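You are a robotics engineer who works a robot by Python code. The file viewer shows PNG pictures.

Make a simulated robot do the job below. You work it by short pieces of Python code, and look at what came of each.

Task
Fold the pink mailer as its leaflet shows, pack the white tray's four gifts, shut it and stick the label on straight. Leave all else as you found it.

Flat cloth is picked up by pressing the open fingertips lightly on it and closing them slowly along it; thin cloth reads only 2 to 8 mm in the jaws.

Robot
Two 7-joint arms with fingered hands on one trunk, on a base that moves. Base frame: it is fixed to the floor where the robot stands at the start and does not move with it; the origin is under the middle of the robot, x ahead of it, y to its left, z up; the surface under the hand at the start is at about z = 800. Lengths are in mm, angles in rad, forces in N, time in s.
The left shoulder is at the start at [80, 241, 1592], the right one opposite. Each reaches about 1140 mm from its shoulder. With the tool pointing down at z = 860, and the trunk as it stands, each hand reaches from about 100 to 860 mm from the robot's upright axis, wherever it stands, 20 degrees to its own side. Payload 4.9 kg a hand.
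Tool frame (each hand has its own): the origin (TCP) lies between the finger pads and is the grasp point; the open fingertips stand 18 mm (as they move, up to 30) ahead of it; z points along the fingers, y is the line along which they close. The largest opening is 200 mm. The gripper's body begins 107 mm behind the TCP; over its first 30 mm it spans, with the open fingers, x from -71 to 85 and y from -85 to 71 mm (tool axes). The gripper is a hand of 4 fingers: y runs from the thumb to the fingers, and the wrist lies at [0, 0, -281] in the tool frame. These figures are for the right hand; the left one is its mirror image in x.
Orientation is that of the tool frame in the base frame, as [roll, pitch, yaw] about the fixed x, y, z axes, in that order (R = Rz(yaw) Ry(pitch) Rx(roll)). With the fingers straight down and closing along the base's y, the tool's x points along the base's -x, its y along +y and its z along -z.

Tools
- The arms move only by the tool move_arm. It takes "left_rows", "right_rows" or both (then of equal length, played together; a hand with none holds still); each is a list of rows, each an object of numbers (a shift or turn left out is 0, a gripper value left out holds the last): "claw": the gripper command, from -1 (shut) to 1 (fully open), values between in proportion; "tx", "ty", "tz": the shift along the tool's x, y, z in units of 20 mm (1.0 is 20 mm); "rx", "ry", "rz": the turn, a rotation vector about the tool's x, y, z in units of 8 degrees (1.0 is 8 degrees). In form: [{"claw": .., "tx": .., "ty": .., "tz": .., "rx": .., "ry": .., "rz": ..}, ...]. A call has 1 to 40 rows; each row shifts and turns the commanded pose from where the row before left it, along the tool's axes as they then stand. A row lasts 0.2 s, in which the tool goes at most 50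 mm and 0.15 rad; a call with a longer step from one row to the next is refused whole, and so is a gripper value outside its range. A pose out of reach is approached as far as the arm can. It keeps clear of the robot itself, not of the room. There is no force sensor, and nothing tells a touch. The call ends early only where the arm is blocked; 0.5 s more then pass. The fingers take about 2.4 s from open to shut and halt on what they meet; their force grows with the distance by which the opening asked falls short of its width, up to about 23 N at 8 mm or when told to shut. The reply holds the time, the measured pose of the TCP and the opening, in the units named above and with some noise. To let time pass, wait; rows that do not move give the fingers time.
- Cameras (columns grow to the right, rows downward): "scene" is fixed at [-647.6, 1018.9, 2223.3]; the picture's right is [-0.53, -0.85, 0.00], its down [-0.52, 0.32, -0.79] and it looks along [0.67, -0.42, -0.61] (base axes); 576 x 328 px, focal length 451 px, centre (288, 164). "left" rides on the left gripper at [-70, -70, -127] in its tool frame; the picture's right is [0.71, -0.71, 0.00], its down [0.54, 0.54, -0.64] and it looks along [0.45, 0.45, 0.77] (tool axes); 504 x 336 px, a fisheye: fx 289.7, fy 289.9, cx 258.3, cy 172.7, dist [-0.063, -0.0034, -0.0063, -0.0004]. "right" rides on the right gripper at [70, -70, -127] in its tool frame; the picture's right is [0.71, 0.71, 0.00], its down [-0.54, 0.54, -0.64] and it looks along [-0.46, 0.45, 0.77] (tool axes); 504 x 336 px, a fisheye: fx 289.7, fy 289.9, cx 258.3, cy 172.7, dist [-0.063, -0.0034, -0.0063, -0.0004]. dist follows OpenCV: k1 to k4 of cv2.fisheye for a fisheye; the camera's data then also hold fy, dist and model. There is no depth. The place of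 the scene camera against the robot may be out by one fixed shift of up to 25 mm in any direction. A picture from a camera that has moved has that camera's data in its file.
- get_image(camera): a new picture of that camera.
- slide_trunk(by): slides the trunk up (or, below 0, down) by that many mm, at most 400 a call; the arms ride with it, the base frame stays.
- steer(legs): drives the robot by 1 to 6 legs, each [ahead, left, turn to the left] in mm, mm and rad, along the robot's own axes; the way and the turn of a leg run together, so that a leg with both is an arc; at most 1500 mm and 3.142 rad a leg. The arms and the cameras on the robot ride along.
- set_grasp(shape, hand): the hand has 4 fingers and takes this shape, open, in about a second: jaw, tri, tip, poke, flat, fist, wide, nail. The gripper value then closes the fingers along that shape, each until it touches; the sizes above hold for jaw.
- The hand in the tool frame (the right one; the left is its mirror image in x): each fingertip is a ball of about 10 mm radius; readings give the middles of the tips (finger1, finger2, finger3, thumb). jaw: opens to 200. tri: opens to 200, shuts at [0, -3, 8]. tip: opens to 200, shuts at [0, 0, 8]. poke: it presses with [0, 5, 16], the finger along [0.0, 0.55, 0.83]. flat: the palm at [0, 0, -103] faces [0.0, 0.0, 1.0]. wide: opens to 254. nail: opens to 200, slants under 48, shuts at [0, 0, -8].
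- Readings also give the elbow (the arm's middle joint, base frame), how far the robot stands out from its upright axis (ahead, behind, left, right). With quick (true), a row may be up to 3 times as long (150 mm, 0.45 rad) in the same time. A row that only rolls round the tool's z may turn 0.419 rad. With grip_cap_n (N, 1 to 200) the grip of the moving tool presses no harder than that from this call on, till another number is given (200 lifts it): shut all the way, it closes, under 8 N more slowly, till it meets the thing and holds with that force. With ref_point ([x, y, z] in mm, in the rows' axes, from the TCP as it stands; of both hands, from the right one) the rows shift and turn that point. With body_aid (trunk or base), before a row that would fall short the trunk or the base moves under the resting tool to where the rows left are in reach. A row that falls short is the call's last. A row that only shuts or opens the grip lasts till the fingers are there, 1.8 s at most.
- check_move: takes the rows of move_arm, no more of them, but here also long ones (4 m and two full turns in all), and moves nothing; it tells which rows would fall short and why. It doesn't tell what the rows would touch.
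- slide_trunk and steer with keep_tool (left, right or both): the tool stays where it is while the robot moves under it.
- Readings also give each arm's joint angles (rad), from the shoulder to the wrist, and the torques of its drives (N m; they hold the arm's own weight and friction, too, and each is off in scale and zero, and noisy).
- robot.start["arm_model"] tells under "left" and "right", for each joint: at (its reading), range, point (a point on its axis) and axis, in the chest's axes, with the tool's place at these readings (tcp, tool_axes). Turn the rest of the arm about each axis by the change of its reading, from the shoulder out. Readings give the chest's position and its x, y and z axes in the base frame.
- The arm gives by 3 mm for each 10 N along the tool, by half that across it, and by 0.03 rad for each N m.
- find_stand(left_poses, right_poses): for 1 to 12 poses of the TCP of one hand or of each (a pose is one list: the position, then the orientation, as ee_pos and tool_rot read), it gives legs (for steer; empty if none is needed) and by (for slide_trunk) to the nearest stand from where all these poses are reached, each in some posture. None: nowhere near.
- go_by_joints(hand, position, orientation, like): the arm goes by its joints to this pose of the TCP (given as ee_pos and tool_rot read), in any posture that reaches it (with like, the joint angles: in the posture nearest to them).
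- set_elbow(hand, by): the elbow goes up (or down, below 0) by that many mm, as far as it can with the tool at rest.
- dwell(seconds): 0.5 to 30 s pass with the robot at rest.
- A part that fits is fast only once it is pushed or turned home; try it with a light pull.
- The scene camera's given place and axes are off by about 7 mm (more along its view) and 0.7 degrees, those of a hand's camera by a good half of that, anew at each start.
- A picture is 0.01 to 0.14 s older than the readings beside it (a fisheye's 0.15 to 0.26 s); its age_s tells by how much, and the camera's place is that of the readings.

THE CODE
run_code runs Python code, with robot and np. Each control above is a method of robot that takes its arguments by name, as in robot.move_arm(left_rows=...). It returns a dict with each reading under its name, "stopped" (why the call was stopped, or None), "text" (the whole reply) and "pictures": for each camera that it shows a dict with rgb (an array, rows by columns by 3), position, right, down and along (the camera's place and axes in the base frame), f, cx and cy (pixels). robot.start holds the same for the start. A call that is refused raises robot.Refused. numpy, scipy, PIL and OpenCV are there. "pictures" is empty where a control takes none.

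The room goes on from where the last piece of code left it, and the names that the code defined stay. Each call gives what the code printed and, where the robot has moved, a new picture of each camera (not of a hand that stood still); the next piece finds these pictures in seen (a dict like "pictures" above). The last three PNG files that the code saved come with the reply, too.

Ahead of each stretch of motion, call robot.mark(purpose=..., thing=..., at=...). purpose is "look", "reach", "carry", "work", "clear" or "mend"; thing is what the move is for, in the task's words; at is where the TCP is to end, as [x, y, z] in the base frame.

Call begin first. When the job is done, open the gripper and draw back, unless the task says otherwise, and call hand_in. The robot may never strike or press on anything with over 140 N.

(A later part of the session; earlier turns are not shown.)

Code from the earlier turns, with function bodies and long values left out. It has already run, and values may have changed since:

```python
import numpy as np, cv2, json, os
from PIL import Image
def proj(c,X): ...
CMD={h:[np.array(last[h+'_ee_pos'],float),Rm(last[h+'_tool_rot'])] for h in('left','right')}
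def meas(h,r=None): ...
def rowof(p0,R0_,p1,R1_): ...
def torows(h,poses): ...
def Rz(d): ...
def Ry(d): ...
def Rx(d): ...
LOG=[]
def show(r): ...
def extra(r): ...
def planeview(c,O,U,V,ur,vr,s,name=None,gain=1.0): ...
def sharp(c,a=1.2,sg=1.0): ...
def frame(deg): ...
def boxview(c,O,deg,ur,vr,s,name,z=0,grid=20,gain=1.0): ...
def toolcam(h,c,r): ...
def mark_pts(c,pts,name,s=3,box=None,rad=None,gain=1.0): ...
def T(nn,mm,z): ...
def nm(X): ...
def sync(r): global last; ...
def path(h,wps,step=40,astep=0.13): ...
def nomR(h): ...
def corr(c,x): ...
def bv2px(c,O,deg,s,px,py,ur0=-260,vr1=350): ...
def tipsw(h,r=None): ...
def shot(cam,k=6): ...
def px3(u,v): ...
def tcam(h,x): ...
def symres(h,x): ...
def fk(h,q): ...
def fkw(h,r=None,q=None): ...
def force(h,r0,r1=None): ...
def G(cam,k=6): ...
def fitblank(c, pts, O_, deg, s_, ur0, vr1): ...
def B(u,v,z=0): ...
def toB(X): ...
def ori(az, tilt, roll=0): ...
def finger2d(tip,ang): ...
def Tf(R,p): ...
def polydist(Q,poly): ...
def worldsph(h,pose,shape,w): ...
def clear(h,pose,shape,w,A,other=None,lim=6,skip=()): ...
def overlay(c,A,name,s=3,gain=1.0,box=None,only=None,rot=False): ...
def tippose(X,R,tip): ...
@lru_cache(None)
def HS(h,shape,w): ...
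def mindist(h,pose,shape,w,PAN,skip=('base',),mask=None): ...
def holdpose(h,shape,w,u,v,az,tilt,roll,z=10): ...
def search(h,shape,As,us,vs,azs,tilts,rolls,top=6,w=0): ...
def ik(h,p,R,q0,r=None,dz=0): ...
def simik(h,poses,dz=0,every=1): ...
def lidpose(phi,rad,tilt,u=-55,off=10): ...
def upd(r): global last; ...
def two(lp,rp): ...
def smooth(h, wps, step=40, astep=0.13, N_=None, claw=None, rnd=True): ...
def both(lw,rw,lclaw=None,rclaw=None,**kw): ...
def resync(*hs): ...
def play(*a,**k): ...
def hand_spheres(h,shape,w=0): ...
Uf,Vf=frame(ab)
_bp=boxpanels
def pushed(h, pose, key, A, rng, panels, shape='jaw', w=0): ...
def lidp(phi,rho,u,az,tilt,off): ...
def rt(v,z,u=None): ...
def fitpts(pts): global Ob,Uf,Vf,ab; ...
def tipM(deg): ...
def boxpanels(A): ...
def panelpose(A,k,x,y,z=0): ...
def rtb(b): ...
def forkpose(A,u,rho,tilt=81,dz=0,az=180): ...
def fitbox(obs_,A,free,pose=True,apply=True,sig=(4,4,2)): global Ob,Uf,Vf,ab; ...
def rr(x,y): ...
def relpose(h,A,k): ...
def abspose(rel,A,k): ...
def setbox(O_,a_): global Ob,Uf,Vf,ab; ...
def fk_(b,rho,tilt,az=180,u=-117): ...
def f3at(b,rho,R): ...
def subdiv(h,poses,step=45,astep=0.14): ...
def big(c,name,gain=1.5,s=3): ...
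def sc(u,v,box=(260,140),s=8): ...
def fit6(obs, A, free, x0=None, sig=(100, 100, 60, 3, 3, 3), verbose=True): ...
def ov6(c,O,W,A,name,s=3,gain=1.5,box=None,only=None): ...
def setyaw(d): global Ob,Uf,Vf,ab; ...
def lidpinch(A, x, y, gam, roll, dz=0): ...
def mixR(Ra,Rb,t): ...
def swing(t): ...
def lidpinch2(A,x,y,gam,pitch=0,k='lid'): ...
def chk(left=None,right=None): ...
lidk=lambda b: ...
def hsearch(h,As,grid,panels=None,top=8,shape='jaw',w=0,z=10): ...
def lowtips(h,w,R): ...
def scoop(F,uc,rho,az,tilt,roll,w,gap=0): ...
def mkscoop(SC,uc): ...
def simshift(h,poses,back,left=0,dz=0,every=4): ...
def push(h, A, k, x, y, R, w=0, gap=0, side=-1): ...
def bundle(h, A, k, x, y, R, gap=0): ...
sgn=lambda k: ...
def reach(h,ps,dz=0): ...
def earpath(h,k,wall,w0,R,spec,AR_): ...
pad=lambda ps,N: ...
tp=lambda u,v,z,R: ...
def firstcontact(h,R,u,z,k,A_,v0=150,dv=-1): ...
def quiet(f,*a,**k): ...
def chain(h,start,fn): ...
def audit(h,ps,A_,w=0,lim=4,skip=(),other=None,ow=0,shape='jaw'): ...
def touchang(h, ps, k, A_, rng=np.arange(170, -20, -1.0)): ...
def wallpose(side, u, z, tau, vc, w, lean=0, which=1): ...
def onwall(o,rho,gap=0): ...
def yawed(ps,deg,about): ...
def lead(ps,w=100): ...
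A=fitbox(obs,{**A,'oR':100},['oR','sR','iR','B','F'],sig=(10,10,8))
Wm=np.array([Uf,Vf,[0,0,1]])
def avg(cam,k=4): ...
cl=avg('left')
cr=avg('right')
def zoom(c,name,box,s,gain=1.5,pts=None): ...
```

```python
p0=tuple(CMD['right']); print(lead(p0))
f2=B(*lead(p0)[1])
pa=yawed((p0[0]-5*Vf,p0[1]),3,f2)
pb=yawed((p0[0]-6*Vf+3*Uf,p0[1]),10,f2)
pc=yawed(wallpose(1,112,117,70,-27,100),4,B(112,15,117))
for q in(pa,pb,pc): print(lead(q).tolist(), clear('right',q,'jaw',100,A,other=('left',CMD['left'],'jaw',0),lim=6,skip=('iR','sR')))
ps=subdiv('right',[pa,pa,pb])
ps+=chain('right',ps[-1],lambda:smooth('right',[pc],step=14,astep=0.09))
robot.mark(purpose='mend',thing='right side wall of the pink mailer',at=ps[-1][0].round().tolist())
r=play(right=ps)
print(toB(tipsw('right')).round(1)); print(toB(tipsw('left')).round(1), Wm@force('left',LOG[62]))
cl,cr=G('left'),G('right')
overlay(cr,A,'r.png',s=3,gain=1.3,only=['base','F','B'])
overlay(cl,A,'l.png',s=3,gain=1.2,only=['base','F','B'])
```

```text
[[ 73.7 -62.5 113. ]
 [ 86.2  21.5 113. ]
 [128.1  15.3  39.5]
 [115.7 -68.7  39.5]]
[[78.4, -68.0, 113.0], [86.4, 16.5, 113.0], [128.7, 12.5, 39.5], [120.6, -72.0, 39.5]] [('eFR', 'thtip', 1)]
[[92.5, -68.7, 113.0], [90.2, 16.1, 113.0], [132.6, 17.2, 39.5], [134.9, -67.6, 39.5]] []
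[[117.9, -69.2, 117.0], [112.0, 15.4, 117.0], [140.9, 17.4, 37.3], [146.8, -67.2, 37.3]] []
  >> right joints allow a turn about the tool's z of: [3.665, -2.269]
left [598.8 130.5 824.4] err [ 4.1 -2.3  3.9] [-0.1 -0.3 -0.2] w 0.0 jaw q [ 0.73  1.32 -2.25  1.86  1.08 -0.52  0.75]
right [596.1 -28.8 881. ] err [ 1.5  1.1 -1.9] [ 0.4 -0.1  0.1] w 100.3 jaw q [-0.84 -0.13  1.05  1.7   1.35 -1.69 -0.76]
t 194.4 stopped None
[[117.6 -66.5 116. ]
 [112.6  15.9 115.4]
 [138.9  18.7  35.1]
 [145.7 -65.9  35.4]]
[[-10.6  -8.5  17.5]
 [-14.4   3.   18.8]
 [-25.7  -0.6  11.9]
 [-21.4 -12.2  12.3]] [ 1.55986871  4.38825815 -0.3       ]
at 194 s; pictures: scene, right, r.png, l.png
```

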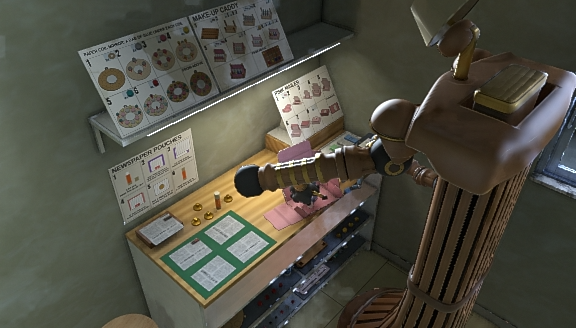

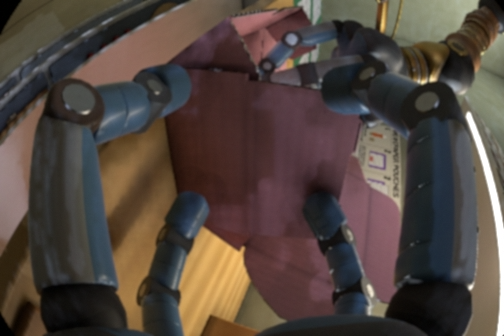

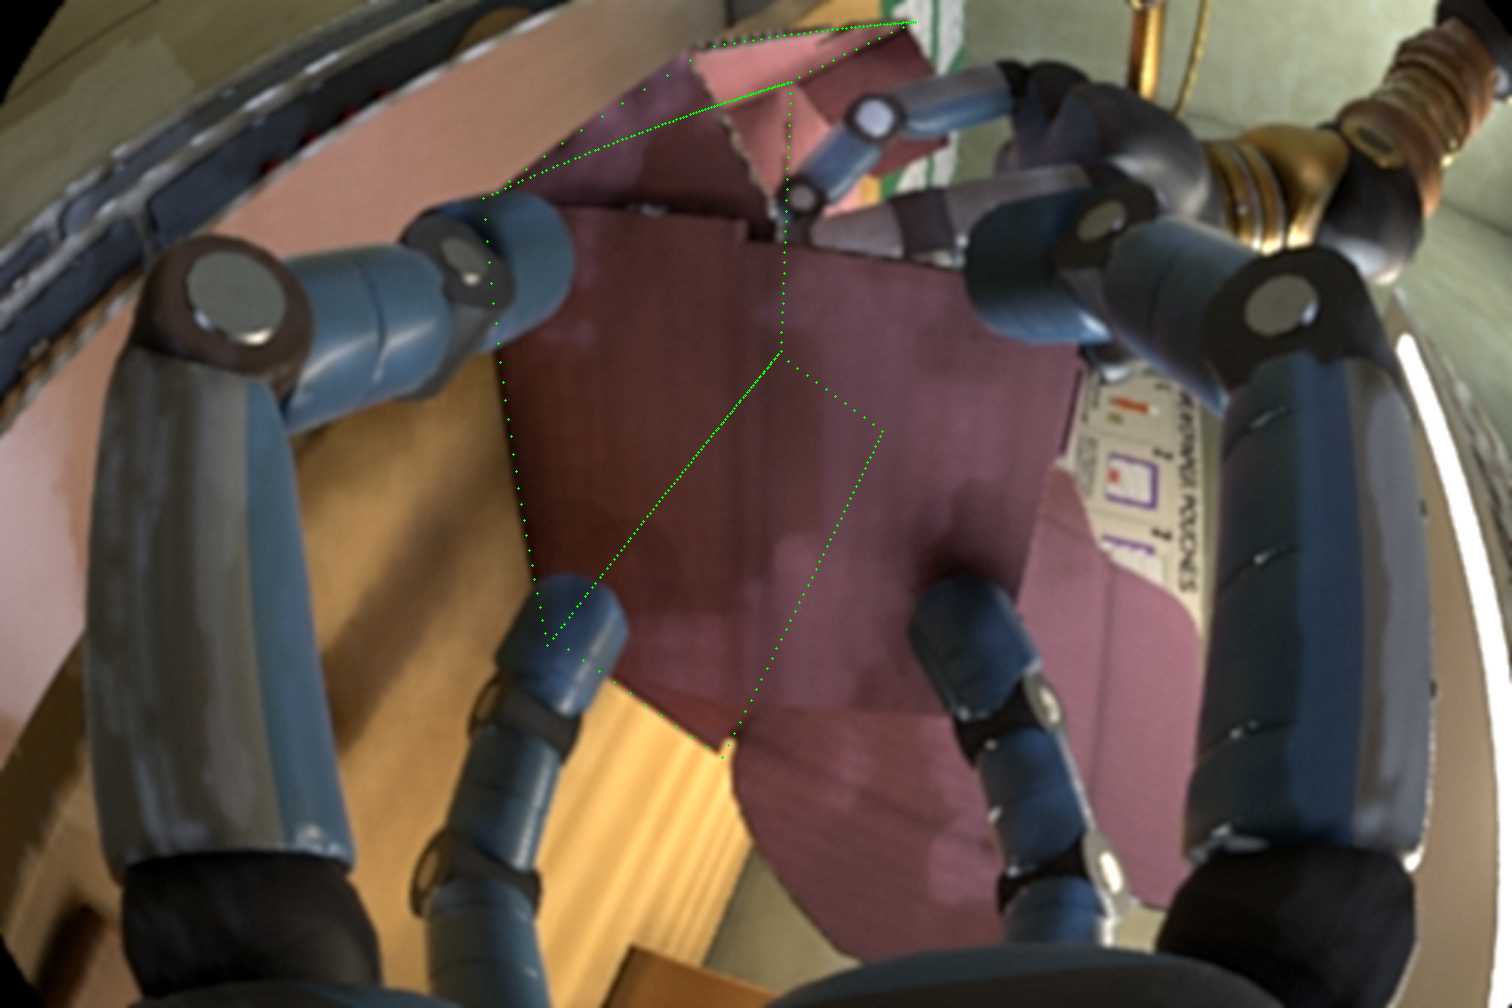

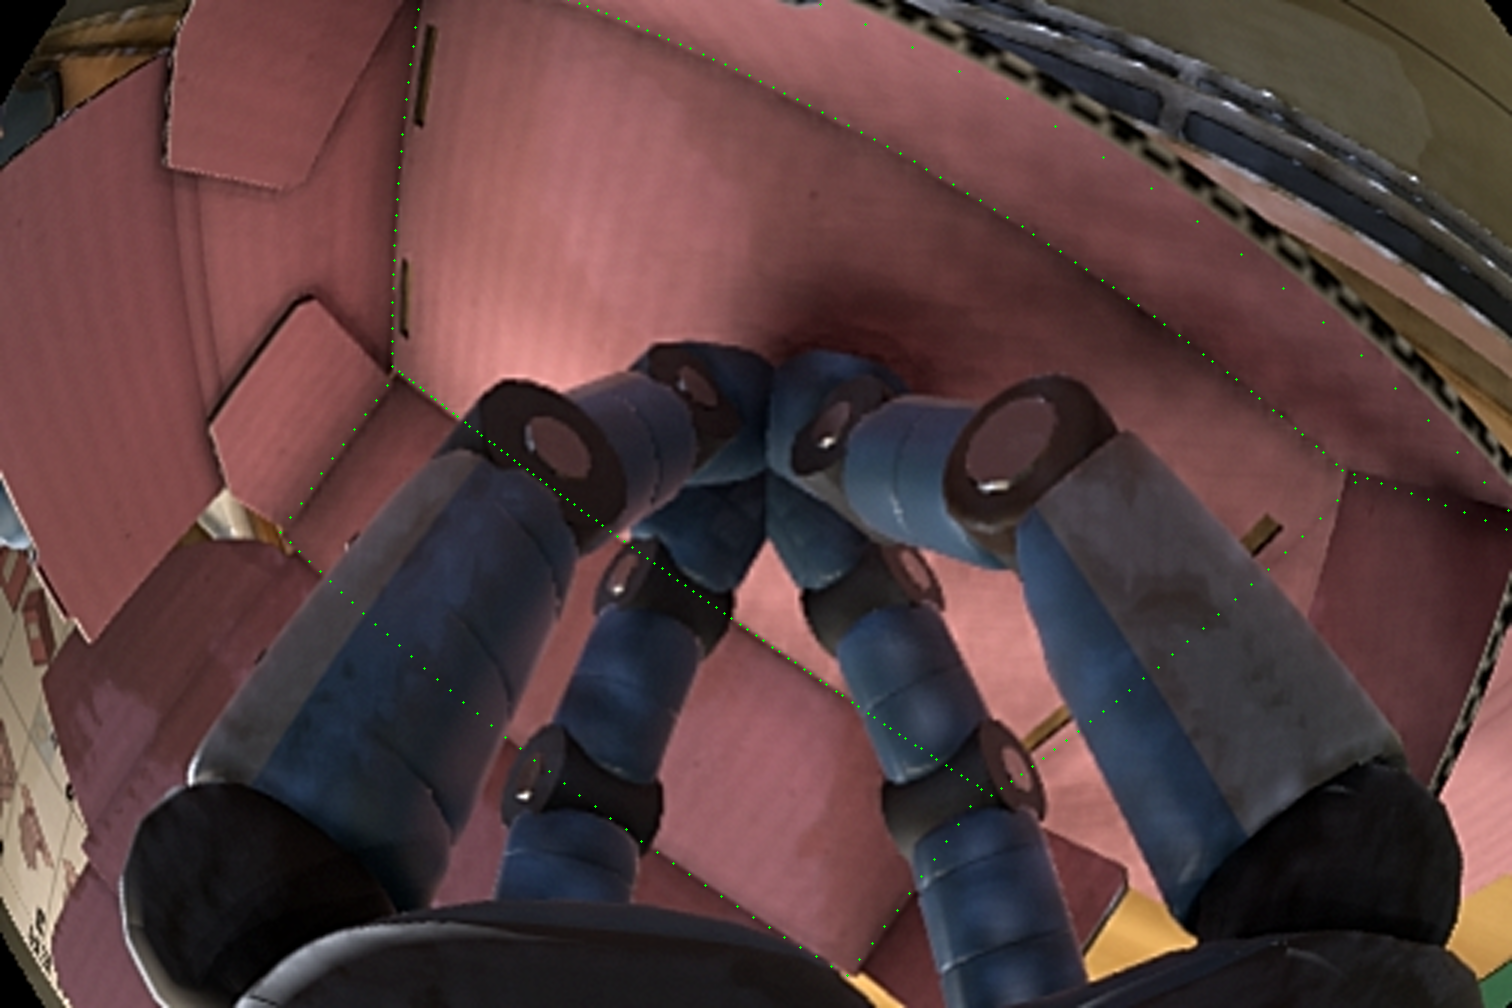

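```python
pd=yawed(wallpose(1,113,116,70,0,100),3,B(113,42,116))
ps=smooth('right',[pd],step=9)
robot.mark(purpose='mend',thing='right side wall of the pink mailer',at=ps[-1][0].round().tolist())
r=play(right=ps)
print(toB(tipsw('right')).round(1)); print(toB(tipsw('left')).round(1), Wm@force('left',LOG[62]))
cl,cr=G('left'),G('right')
overlay(cr,A,'r.png',s=3,gain=1.3,only=['base','F','B'])
overlay(cl,A,'l.png',s=3,gain=1.2,only=['base','F','B'])
```

```text
>> right joints allow a turn about the tool's z of: [3.665, -2.094]
left [598.8 130.5 824.4] err [ 4.1 -2.3  3.9] [-0.2 -0.4 -0.3] w 0.0 jaw q [ 0.73  1.32 -2.25  1.86  1.08 -0.52  0.75]
right [622.2 -27.3 880.1] err [ 1.1  0.7 -1.8] [0.1 0.2 0.2] w 100.0 jaw q [-0.82 -0.02  1.12  1.65  1.25 -1.78 -0.78]
t 195.4 stopped None
[[116.1 -40.8 114. ]
 [112.   43.7 114. ]
 [140.4  44.5  33.9]
 [145.8 -40.2  34.8]]
[[-10.6  -8.5  17.6]
 [-14.4   3.   18.8]
 [-25.6  -0.5  11.9]
 [-21.4 -12.2  12.3]] [ 3.15197131  5.46306478 -1.2       ]
at 195 s; pictures: scene, right, r.png, l.png
```

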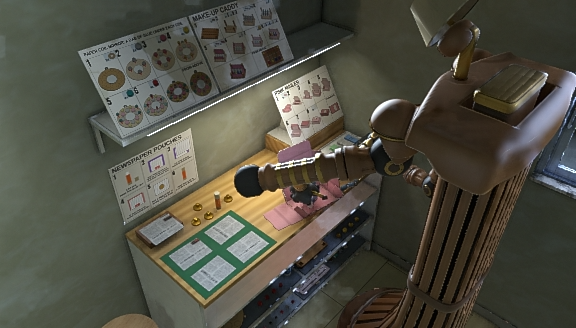

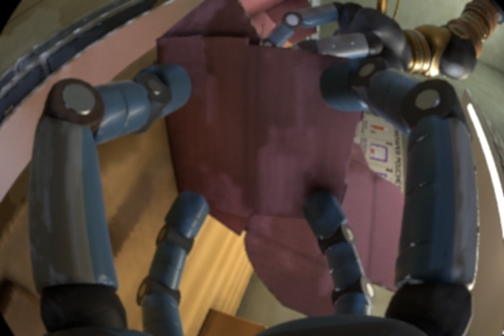

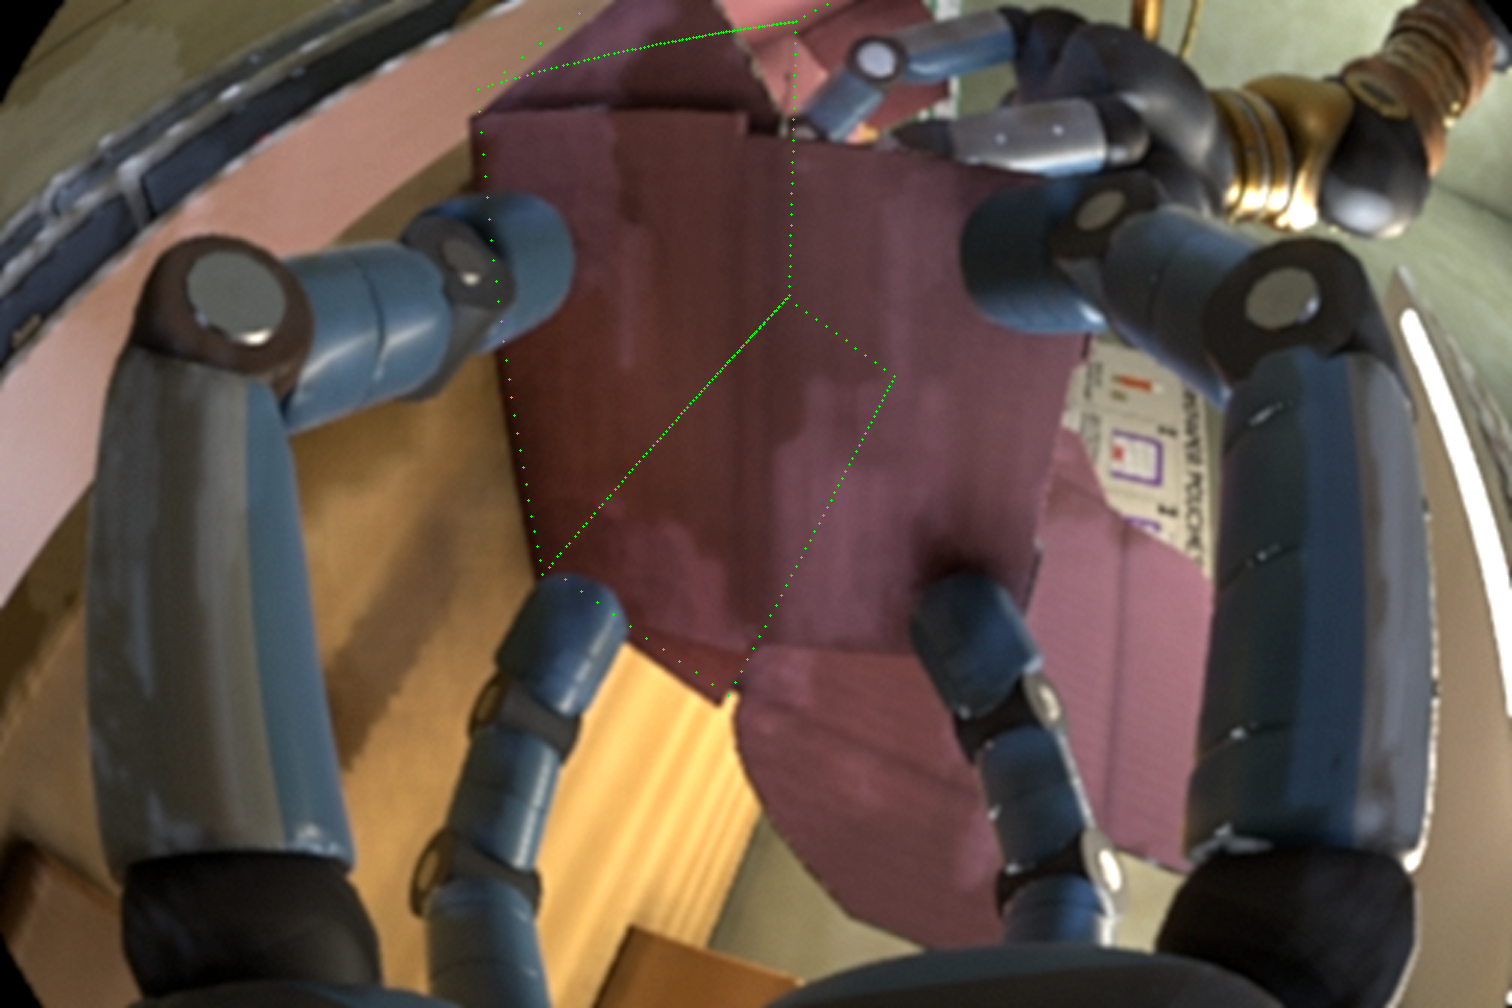

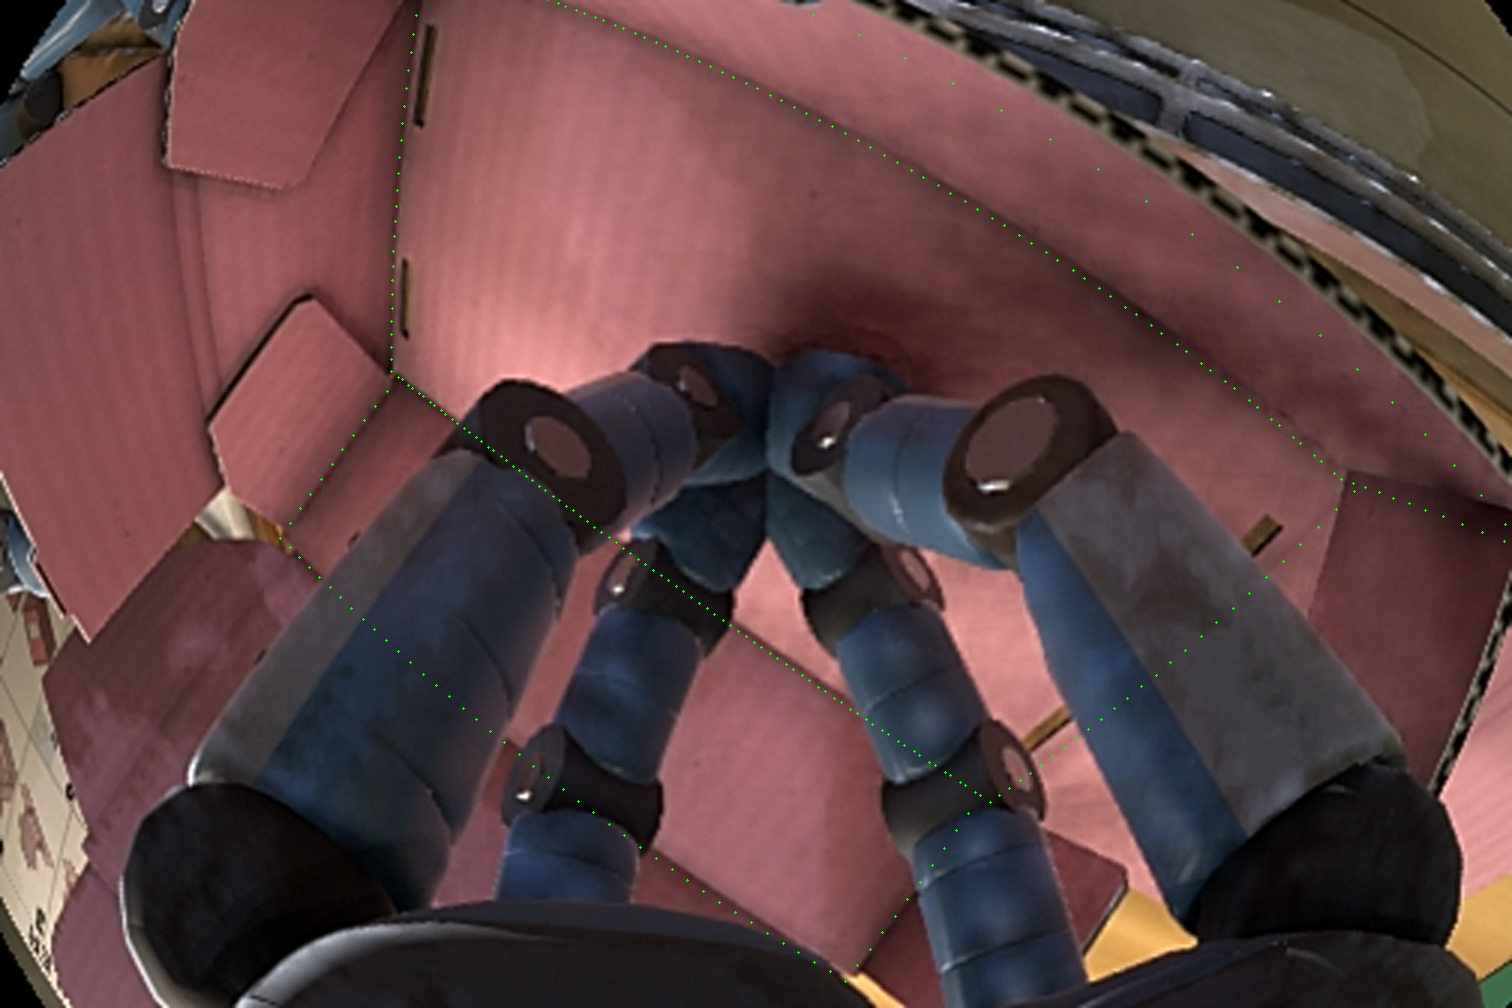

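```python
wps=[wallpose(1,100,117,67,-1,100),wallpose(1,79,111,57,-1,100),wallpose(1,62,96,45,-1,100),wallpose(1,50,80,32,-1,100)]
for q in wps: print(lead(q).tolist(), clear('right',q,'jaw',100,A,other=('left',CMD['left'],'jaw',0),lim=6,skip=('iR','sR','oR','eFR','eBR')))
ps=smooth('right',wps,step=12,astep=0.09)
robot.mark(purpose='work',thing='right side wall of the pink mailer',at=ps[-1][0].round().tolist())
r=play(right=ps)
print(toB(tipsw('right')).round(1)); print(toB(tipsw('left')).round(1), Wm@force('left',LOG[62]))
cl,cr=G('left'),G('right')
overlay(cr,A,'r.png',s=3,gain=1.3,only=['base'])
overlay(cl,A,'l.png',s=3,gain=1.3,only=['base'])
```

```text
[[100.0, -43.4, 117.0], [100.0, 41.4, 117.0], [133.2, 41.4, 38.9], [133.2, -43.4, 38.9]] []
[[79.0, -43.4, 111.0], [79.0, 41.4, 111.0], [125.2, 41.4, 39.8], [125.2, -43.4, 39.8]] []
[[62.0, -43.4, 96.0], [62.0, 41.4, 96.0], [122.0, 41.4, 36.0], [122.0, -43.4, 36.0]] []
[[50.0, -43.4, 80.0], [50.0, 41.4, 80.0], [122.0, 41.4, 35.0], [122.0, -43.4, 35.0]] []
  >> right joints allow a turn about the tool's z of: [3.316, -2.443]
left [597.6 130.2 824.2] err [ 2.9 -2.6  3.7] [-0.2 -0.4 -0.3] w 0.0 jaw q [ 0.73  1.32 -2.25  1.86  1.08 -0.52  0.75]
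right [617.1  19.  868.9] err [2.  0.4 1.6] [ 0.3  0.2 -0.1] w 99.9 jaw q [-1.03  0.    0.99  1.96  0.56 -1.79 -0.4 ]
t 197.4 stopped None
[[ 49.  -40.   82.6]
 [ 49.8  43.6  81.4]
 [121.3  42.9  35.6]
 [121.4 -41.9  36.6]]
[[-10.4  -9.7  17.4]
 [-14.2   1.7  18.6]
 [-25.4  -1.8  11.7]
 [-21.2 -13.4  12.1]] [ 2.46234693  5.61932804 -2.3       ]
at 197 s; pictures: scene, right, r.png, l.png
```

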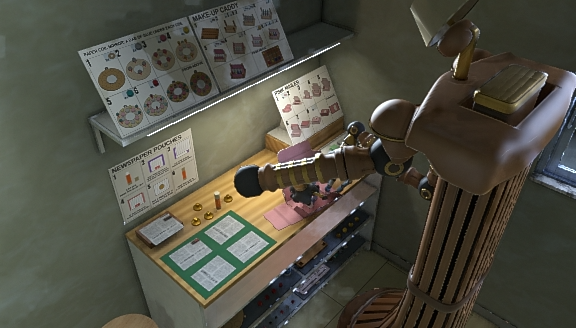

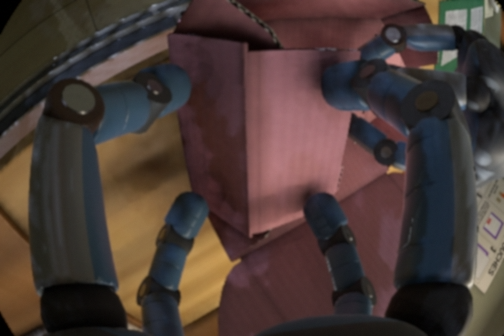

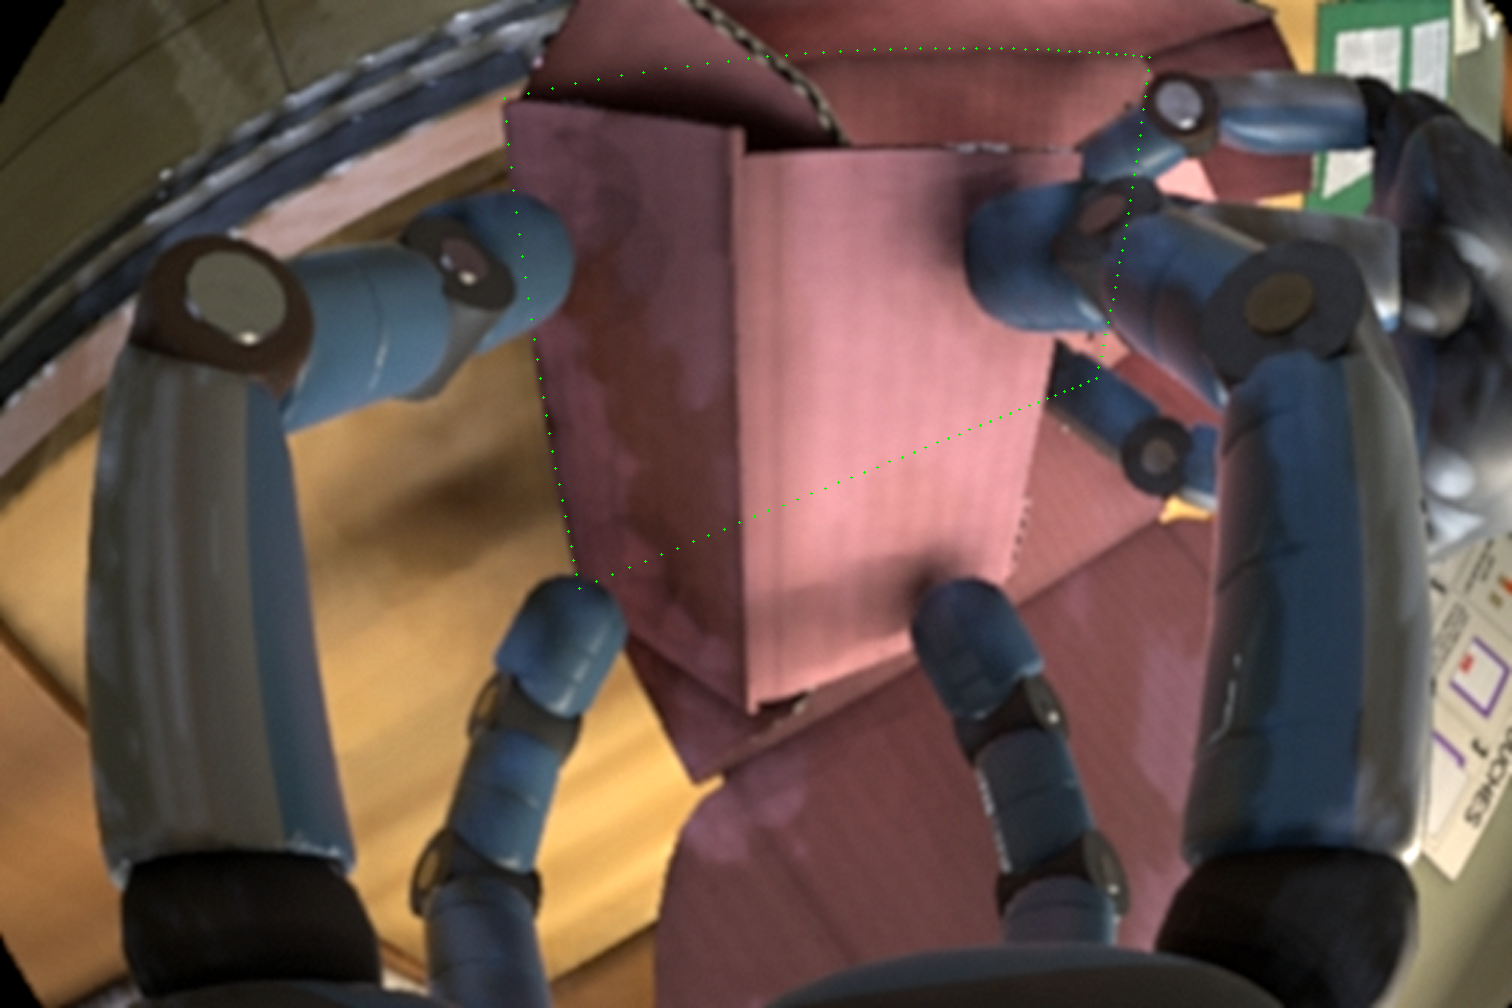

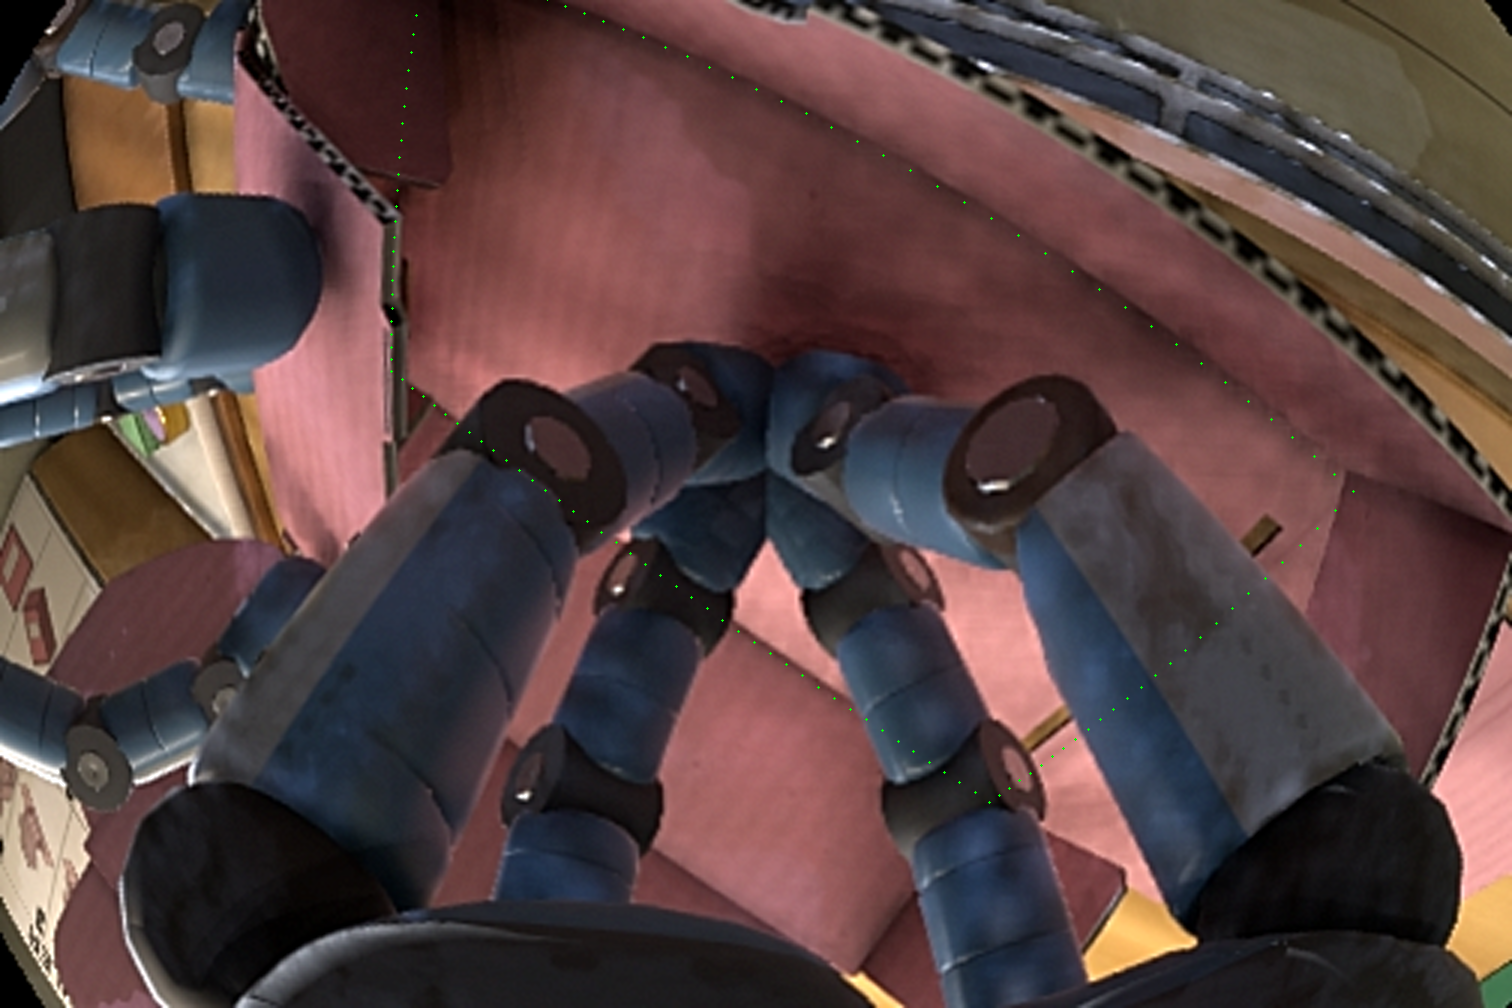

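```python
cl=avg('left'); cr=avg('right')
_bp0=_bp
def _bp(A):
    out=_bp0(A)
    for k in ('eFR','eFL','eBR','eBL'):
        M,poly=out[k]; sx=-np.sign(poly[2][0])
        out[k]=(M,np.array([[-sx*x,y] for x,y in[(1.5,0),(7.6,64),(44,63),(57,35),(60,0)]],float))
    return out
print({k:boxpanels(A)[k][1].tolist() for k in('eFR','eBR')})
obs=[(cl,('base',-102.4,-49),(1275,522)),(cl,('base',-102.4,21.5),(1067,713)),(cl,('base',-106,-67.5),(1347,473)),(cl,('iR',64,61),(393,218)),(cl,('eFR',7.6,64),(441,186)),
(cr,('oR',68,62.5),(740,128)),(cr,('oR',-68,62.5),(752,712)),(cr,('oR',68,0),(507,102)),(cr,('B',106,63.5),(697,782)),(cr,('iR',64,61),(1078,152)),(cl,('oR',68,62.5),(243,35))]
A2=fitbox(obs,{**A,'oR':100,'sR':50,'iR':20,'eFR':105},['oR','sR','iR','B','F','eFR'],sig=(2,2,1),apply=False)
overlay(cr,A2,'r.png',s=3,gain=1.5,only=['oR','sR','iR','F','B','eFR','eBR'])
overlay(cl,A2,'l.png',s=3,gain=1.8,only=['oR','sR','iR','F','eFR'])
zoom(cr,'z.png',(200,190,330,280),10,2.2)
```

```text
{'eFR': [[1.5, 0.0], [7.6, 64.0], [44.0, 63.0], [57.0, 35.0], [60.0, 0.0]], 'eBR': [[-1.5, 0.0], [-7.6, 64.0], [-44.0, 63.0], [-57.0, 35.0], [-60.0, 0.0]]}
d [-0.7 -0.2  0.6] {'oR': 107.1, 'sR': 36.2, 'iR': 28.8, 'B': 61.8, 'F': 54.2, 'eFR': 137.5} res [-1.2, 1.3, 0.4, 0.3, -0.5, 0.4, -0.6, 0.3, -0.0, 0.0, -1.4, 0.2, -0.1, -1.4, -0.6, -0.5, 0.8, 1.0, 0.7, -3.3, -0.5, 1.6]
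[616.2 -52.6 803. ] 4.64
at 197 s; pictures: r.png, l.png, z.png
```

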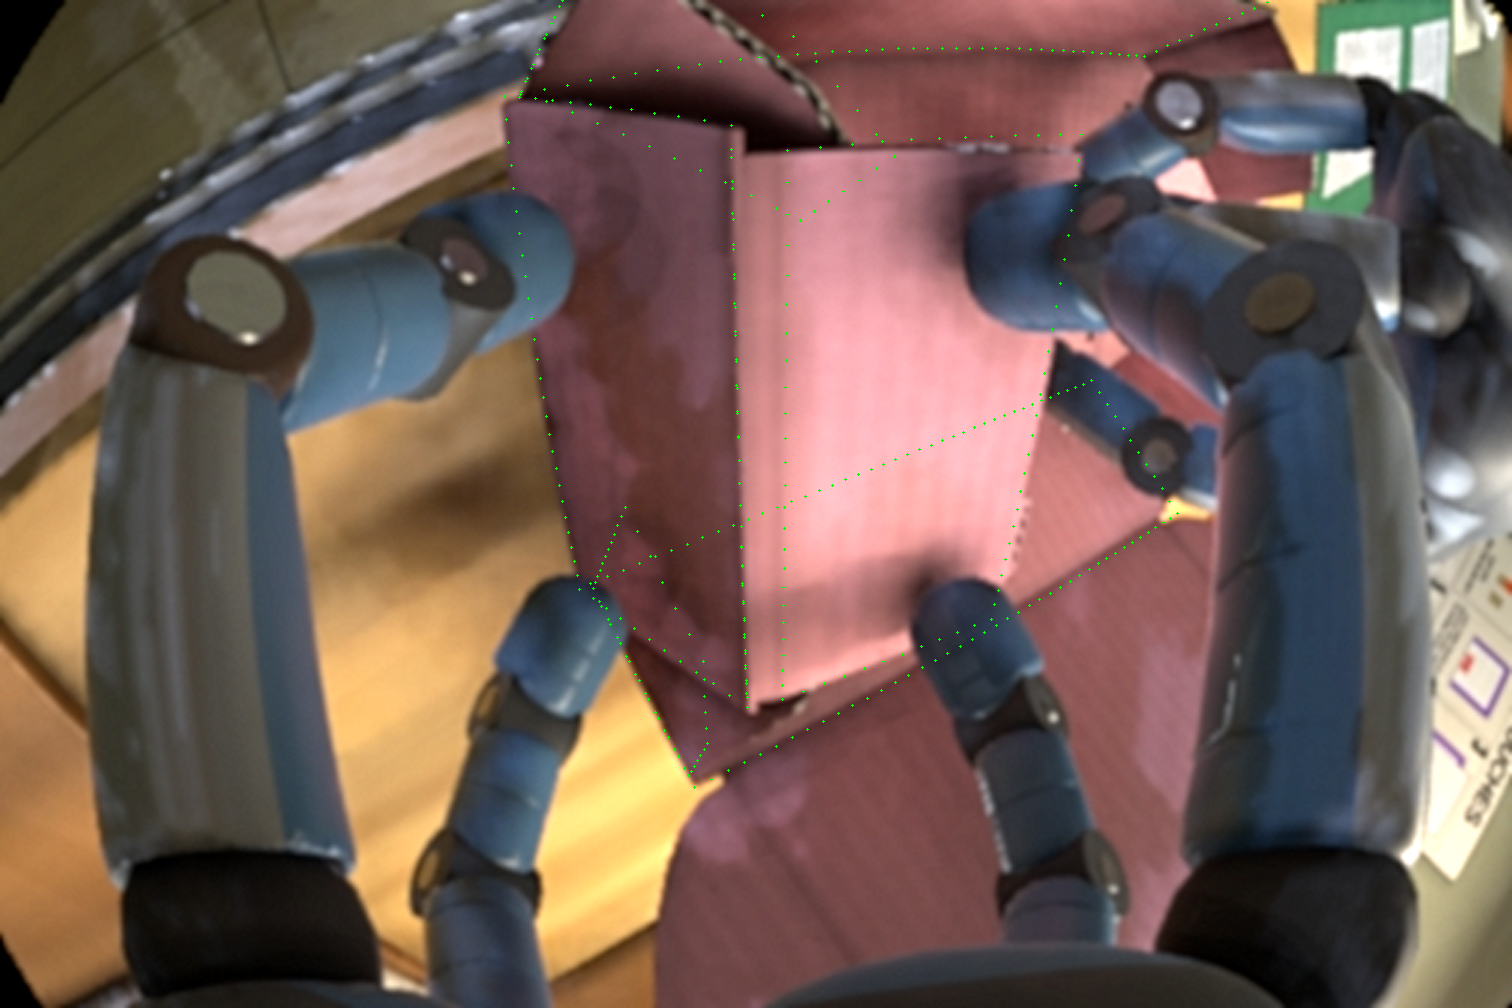

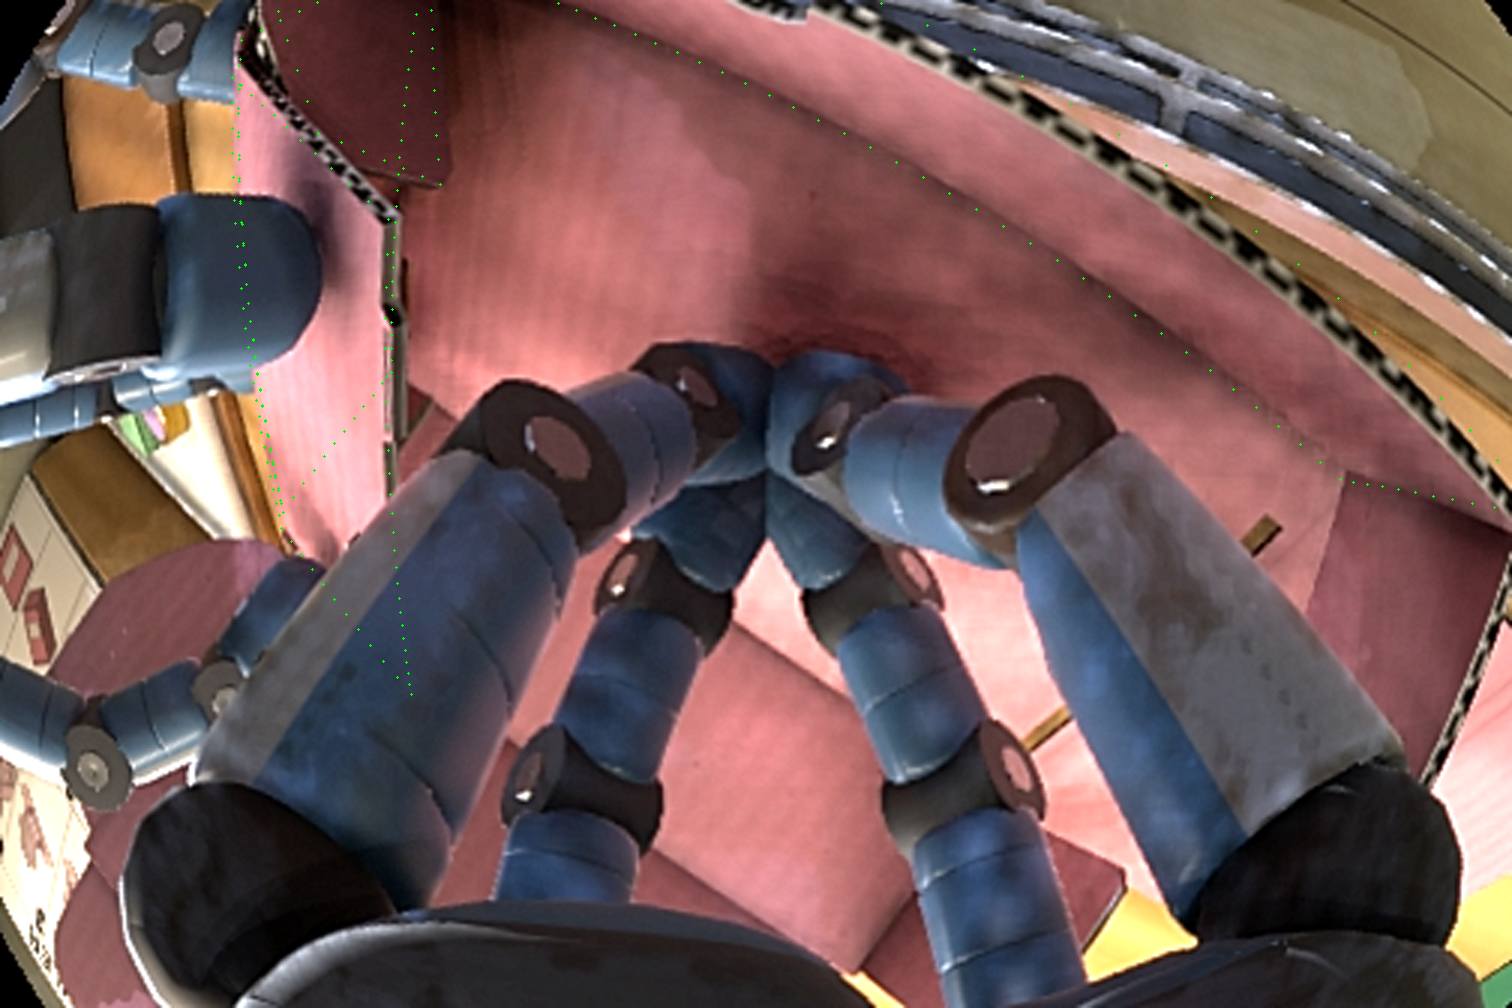

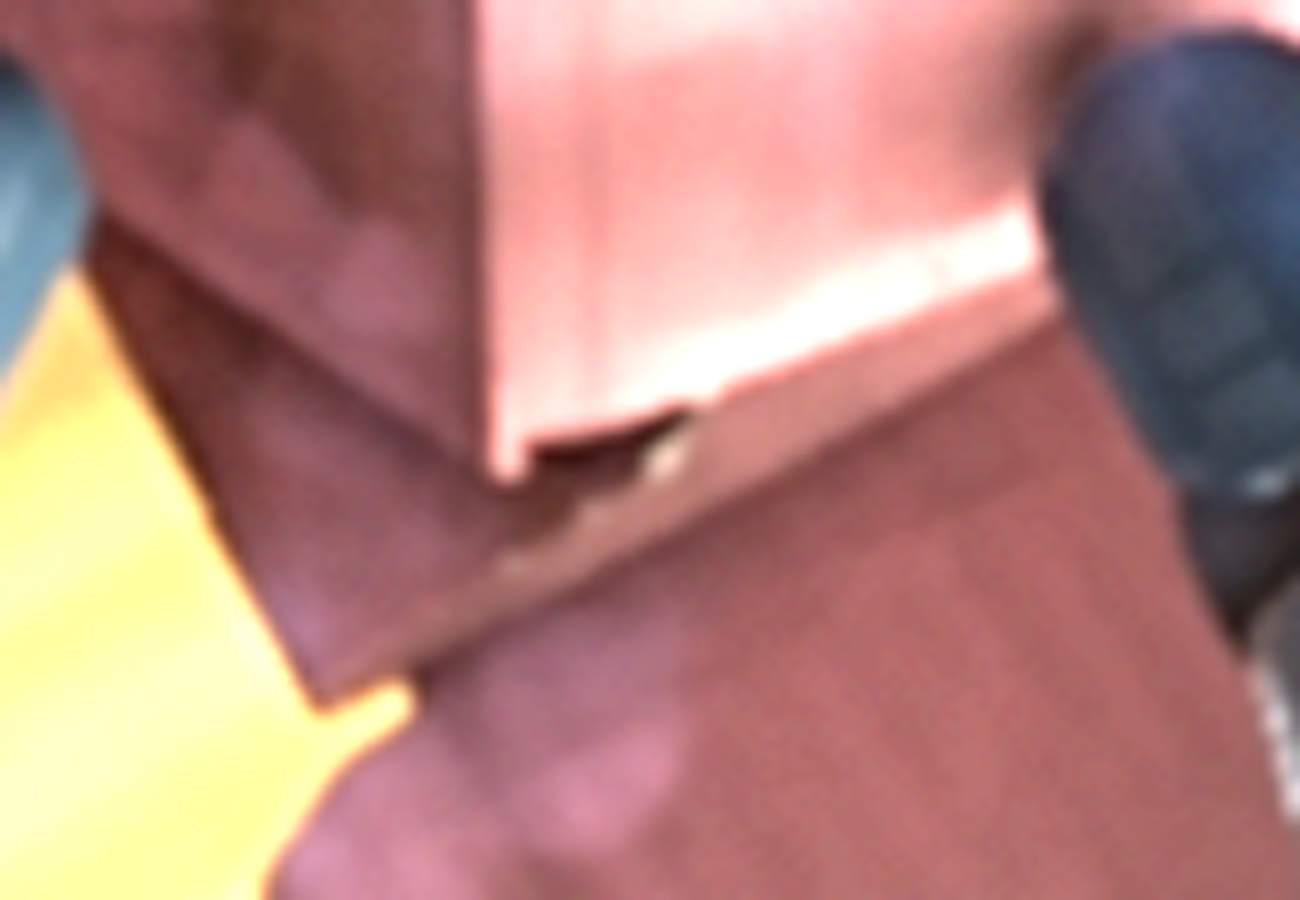

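```python
def pairpose(side,L,Tr,vc,lean=0):
    d=np.array(Tr,float)-L; D=np.hypot(*d); tau=np.degrees(np.arctan2(-d[1],d[0])); w=2*(D/2**.5-10)
    return wallpose(side,L[0],L[1],tau,vc,w,lean)+(w/100-1,)
def pairpath(side,pts,vc,step=5):
    out=[]
    for (L0,T0),(L1,T1) in zip(pts[:-1],pts[1:]):
        L0,T0,L1,T1=map(lambda x:np.array(x,float),(L0,T0,L1,T1))
        dw=abs(np.linalg.norm(T1-L1)-np.linalg.norm(T0-L0))*2**.5
        k=int(np.ceil(max(dw/step,np.linalg.norm(L1-L0)/9,1)))
        for i in range(1,k+1): out.append(pairpose(side,L0+(L1-L0)*i/k,T0+(T1-T0)*i/k,vc))
    return out
ps=pairpath(1,[((50,80),(122,35)),((68,80),(126,33))],-2)
for q in ps: print(lead(q[:2],int((q[2]+1)*100)).tolist(),round((q[2]+1)*100))
ps=subdiv('right',ps)
robot.mark(purpose='work',thing='right side wall of the pink mailer',at=ps[-1][0].round().tolist())
r=play(right=ps)
print(toB(tipsw('right')).round(1)); print(toB(tipsw('left')).round(1), Wm@force('left',LOG[62]))
cl,cr=G('left'),G('right')
overlay(cr,A,'r.png',s=3,gain=1.3,only=['base'])
overlay(cl,A,'l.png',s=3,gain=1.5,only=['base'])
```

```text
[[56.0, -42.7, 80.0], [56.0, 38.7, 80.0], [123.3, 38.7, 34.3], [123.3, -42.7, 34.3]] 95
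[[62.1, -40.9, 80.0], [62.1, 36.9, 80.0], [124.6, 36.9, 33.7], [124.6, -40.9, 33.7]] 90
[[68.2, -39.1, 79.9], [68.2, 35.1, 79.9], [125.8, 35.1, 33.1], [125.8, -39.1, 33.1]] 86
  >> right joints allow a turn about the tool's z of: [3.316, -2.967]
left [597.6 130.2 824.2] err [ 2.9 -2.6  3.7] [-0.1 -0.5 -0.1] w 0.0 jaw q [ 0.73  1.32 -2.25  1.86  1.08 -0.52  0.75]
right [616.6   7.1 866.1] err [1.5 0.3 0.4] [-0.   0.1 -0.3] w 87.3 jaw q [-1.   -0.05  1.01  1.94  0.72 -1.72 -0.44]
t 198.5 stopped None
[[ 64.2 -40.7  82.4]
 [ 65.2  40.2  81.2]
 [125.2  35.1  34.6]
 [126.  -37.2  33.6]]
[[-10.4  -9.6  17.3]
 [-14.2   1.8  18.6]
 [-25.5  -1.8  11.7]
 [-21.2 -13.4  12.1]] [ 1.86431085  5.66783425 -2.7       ]
at 199 s; pictures: scene, right, r.png, l.png
```

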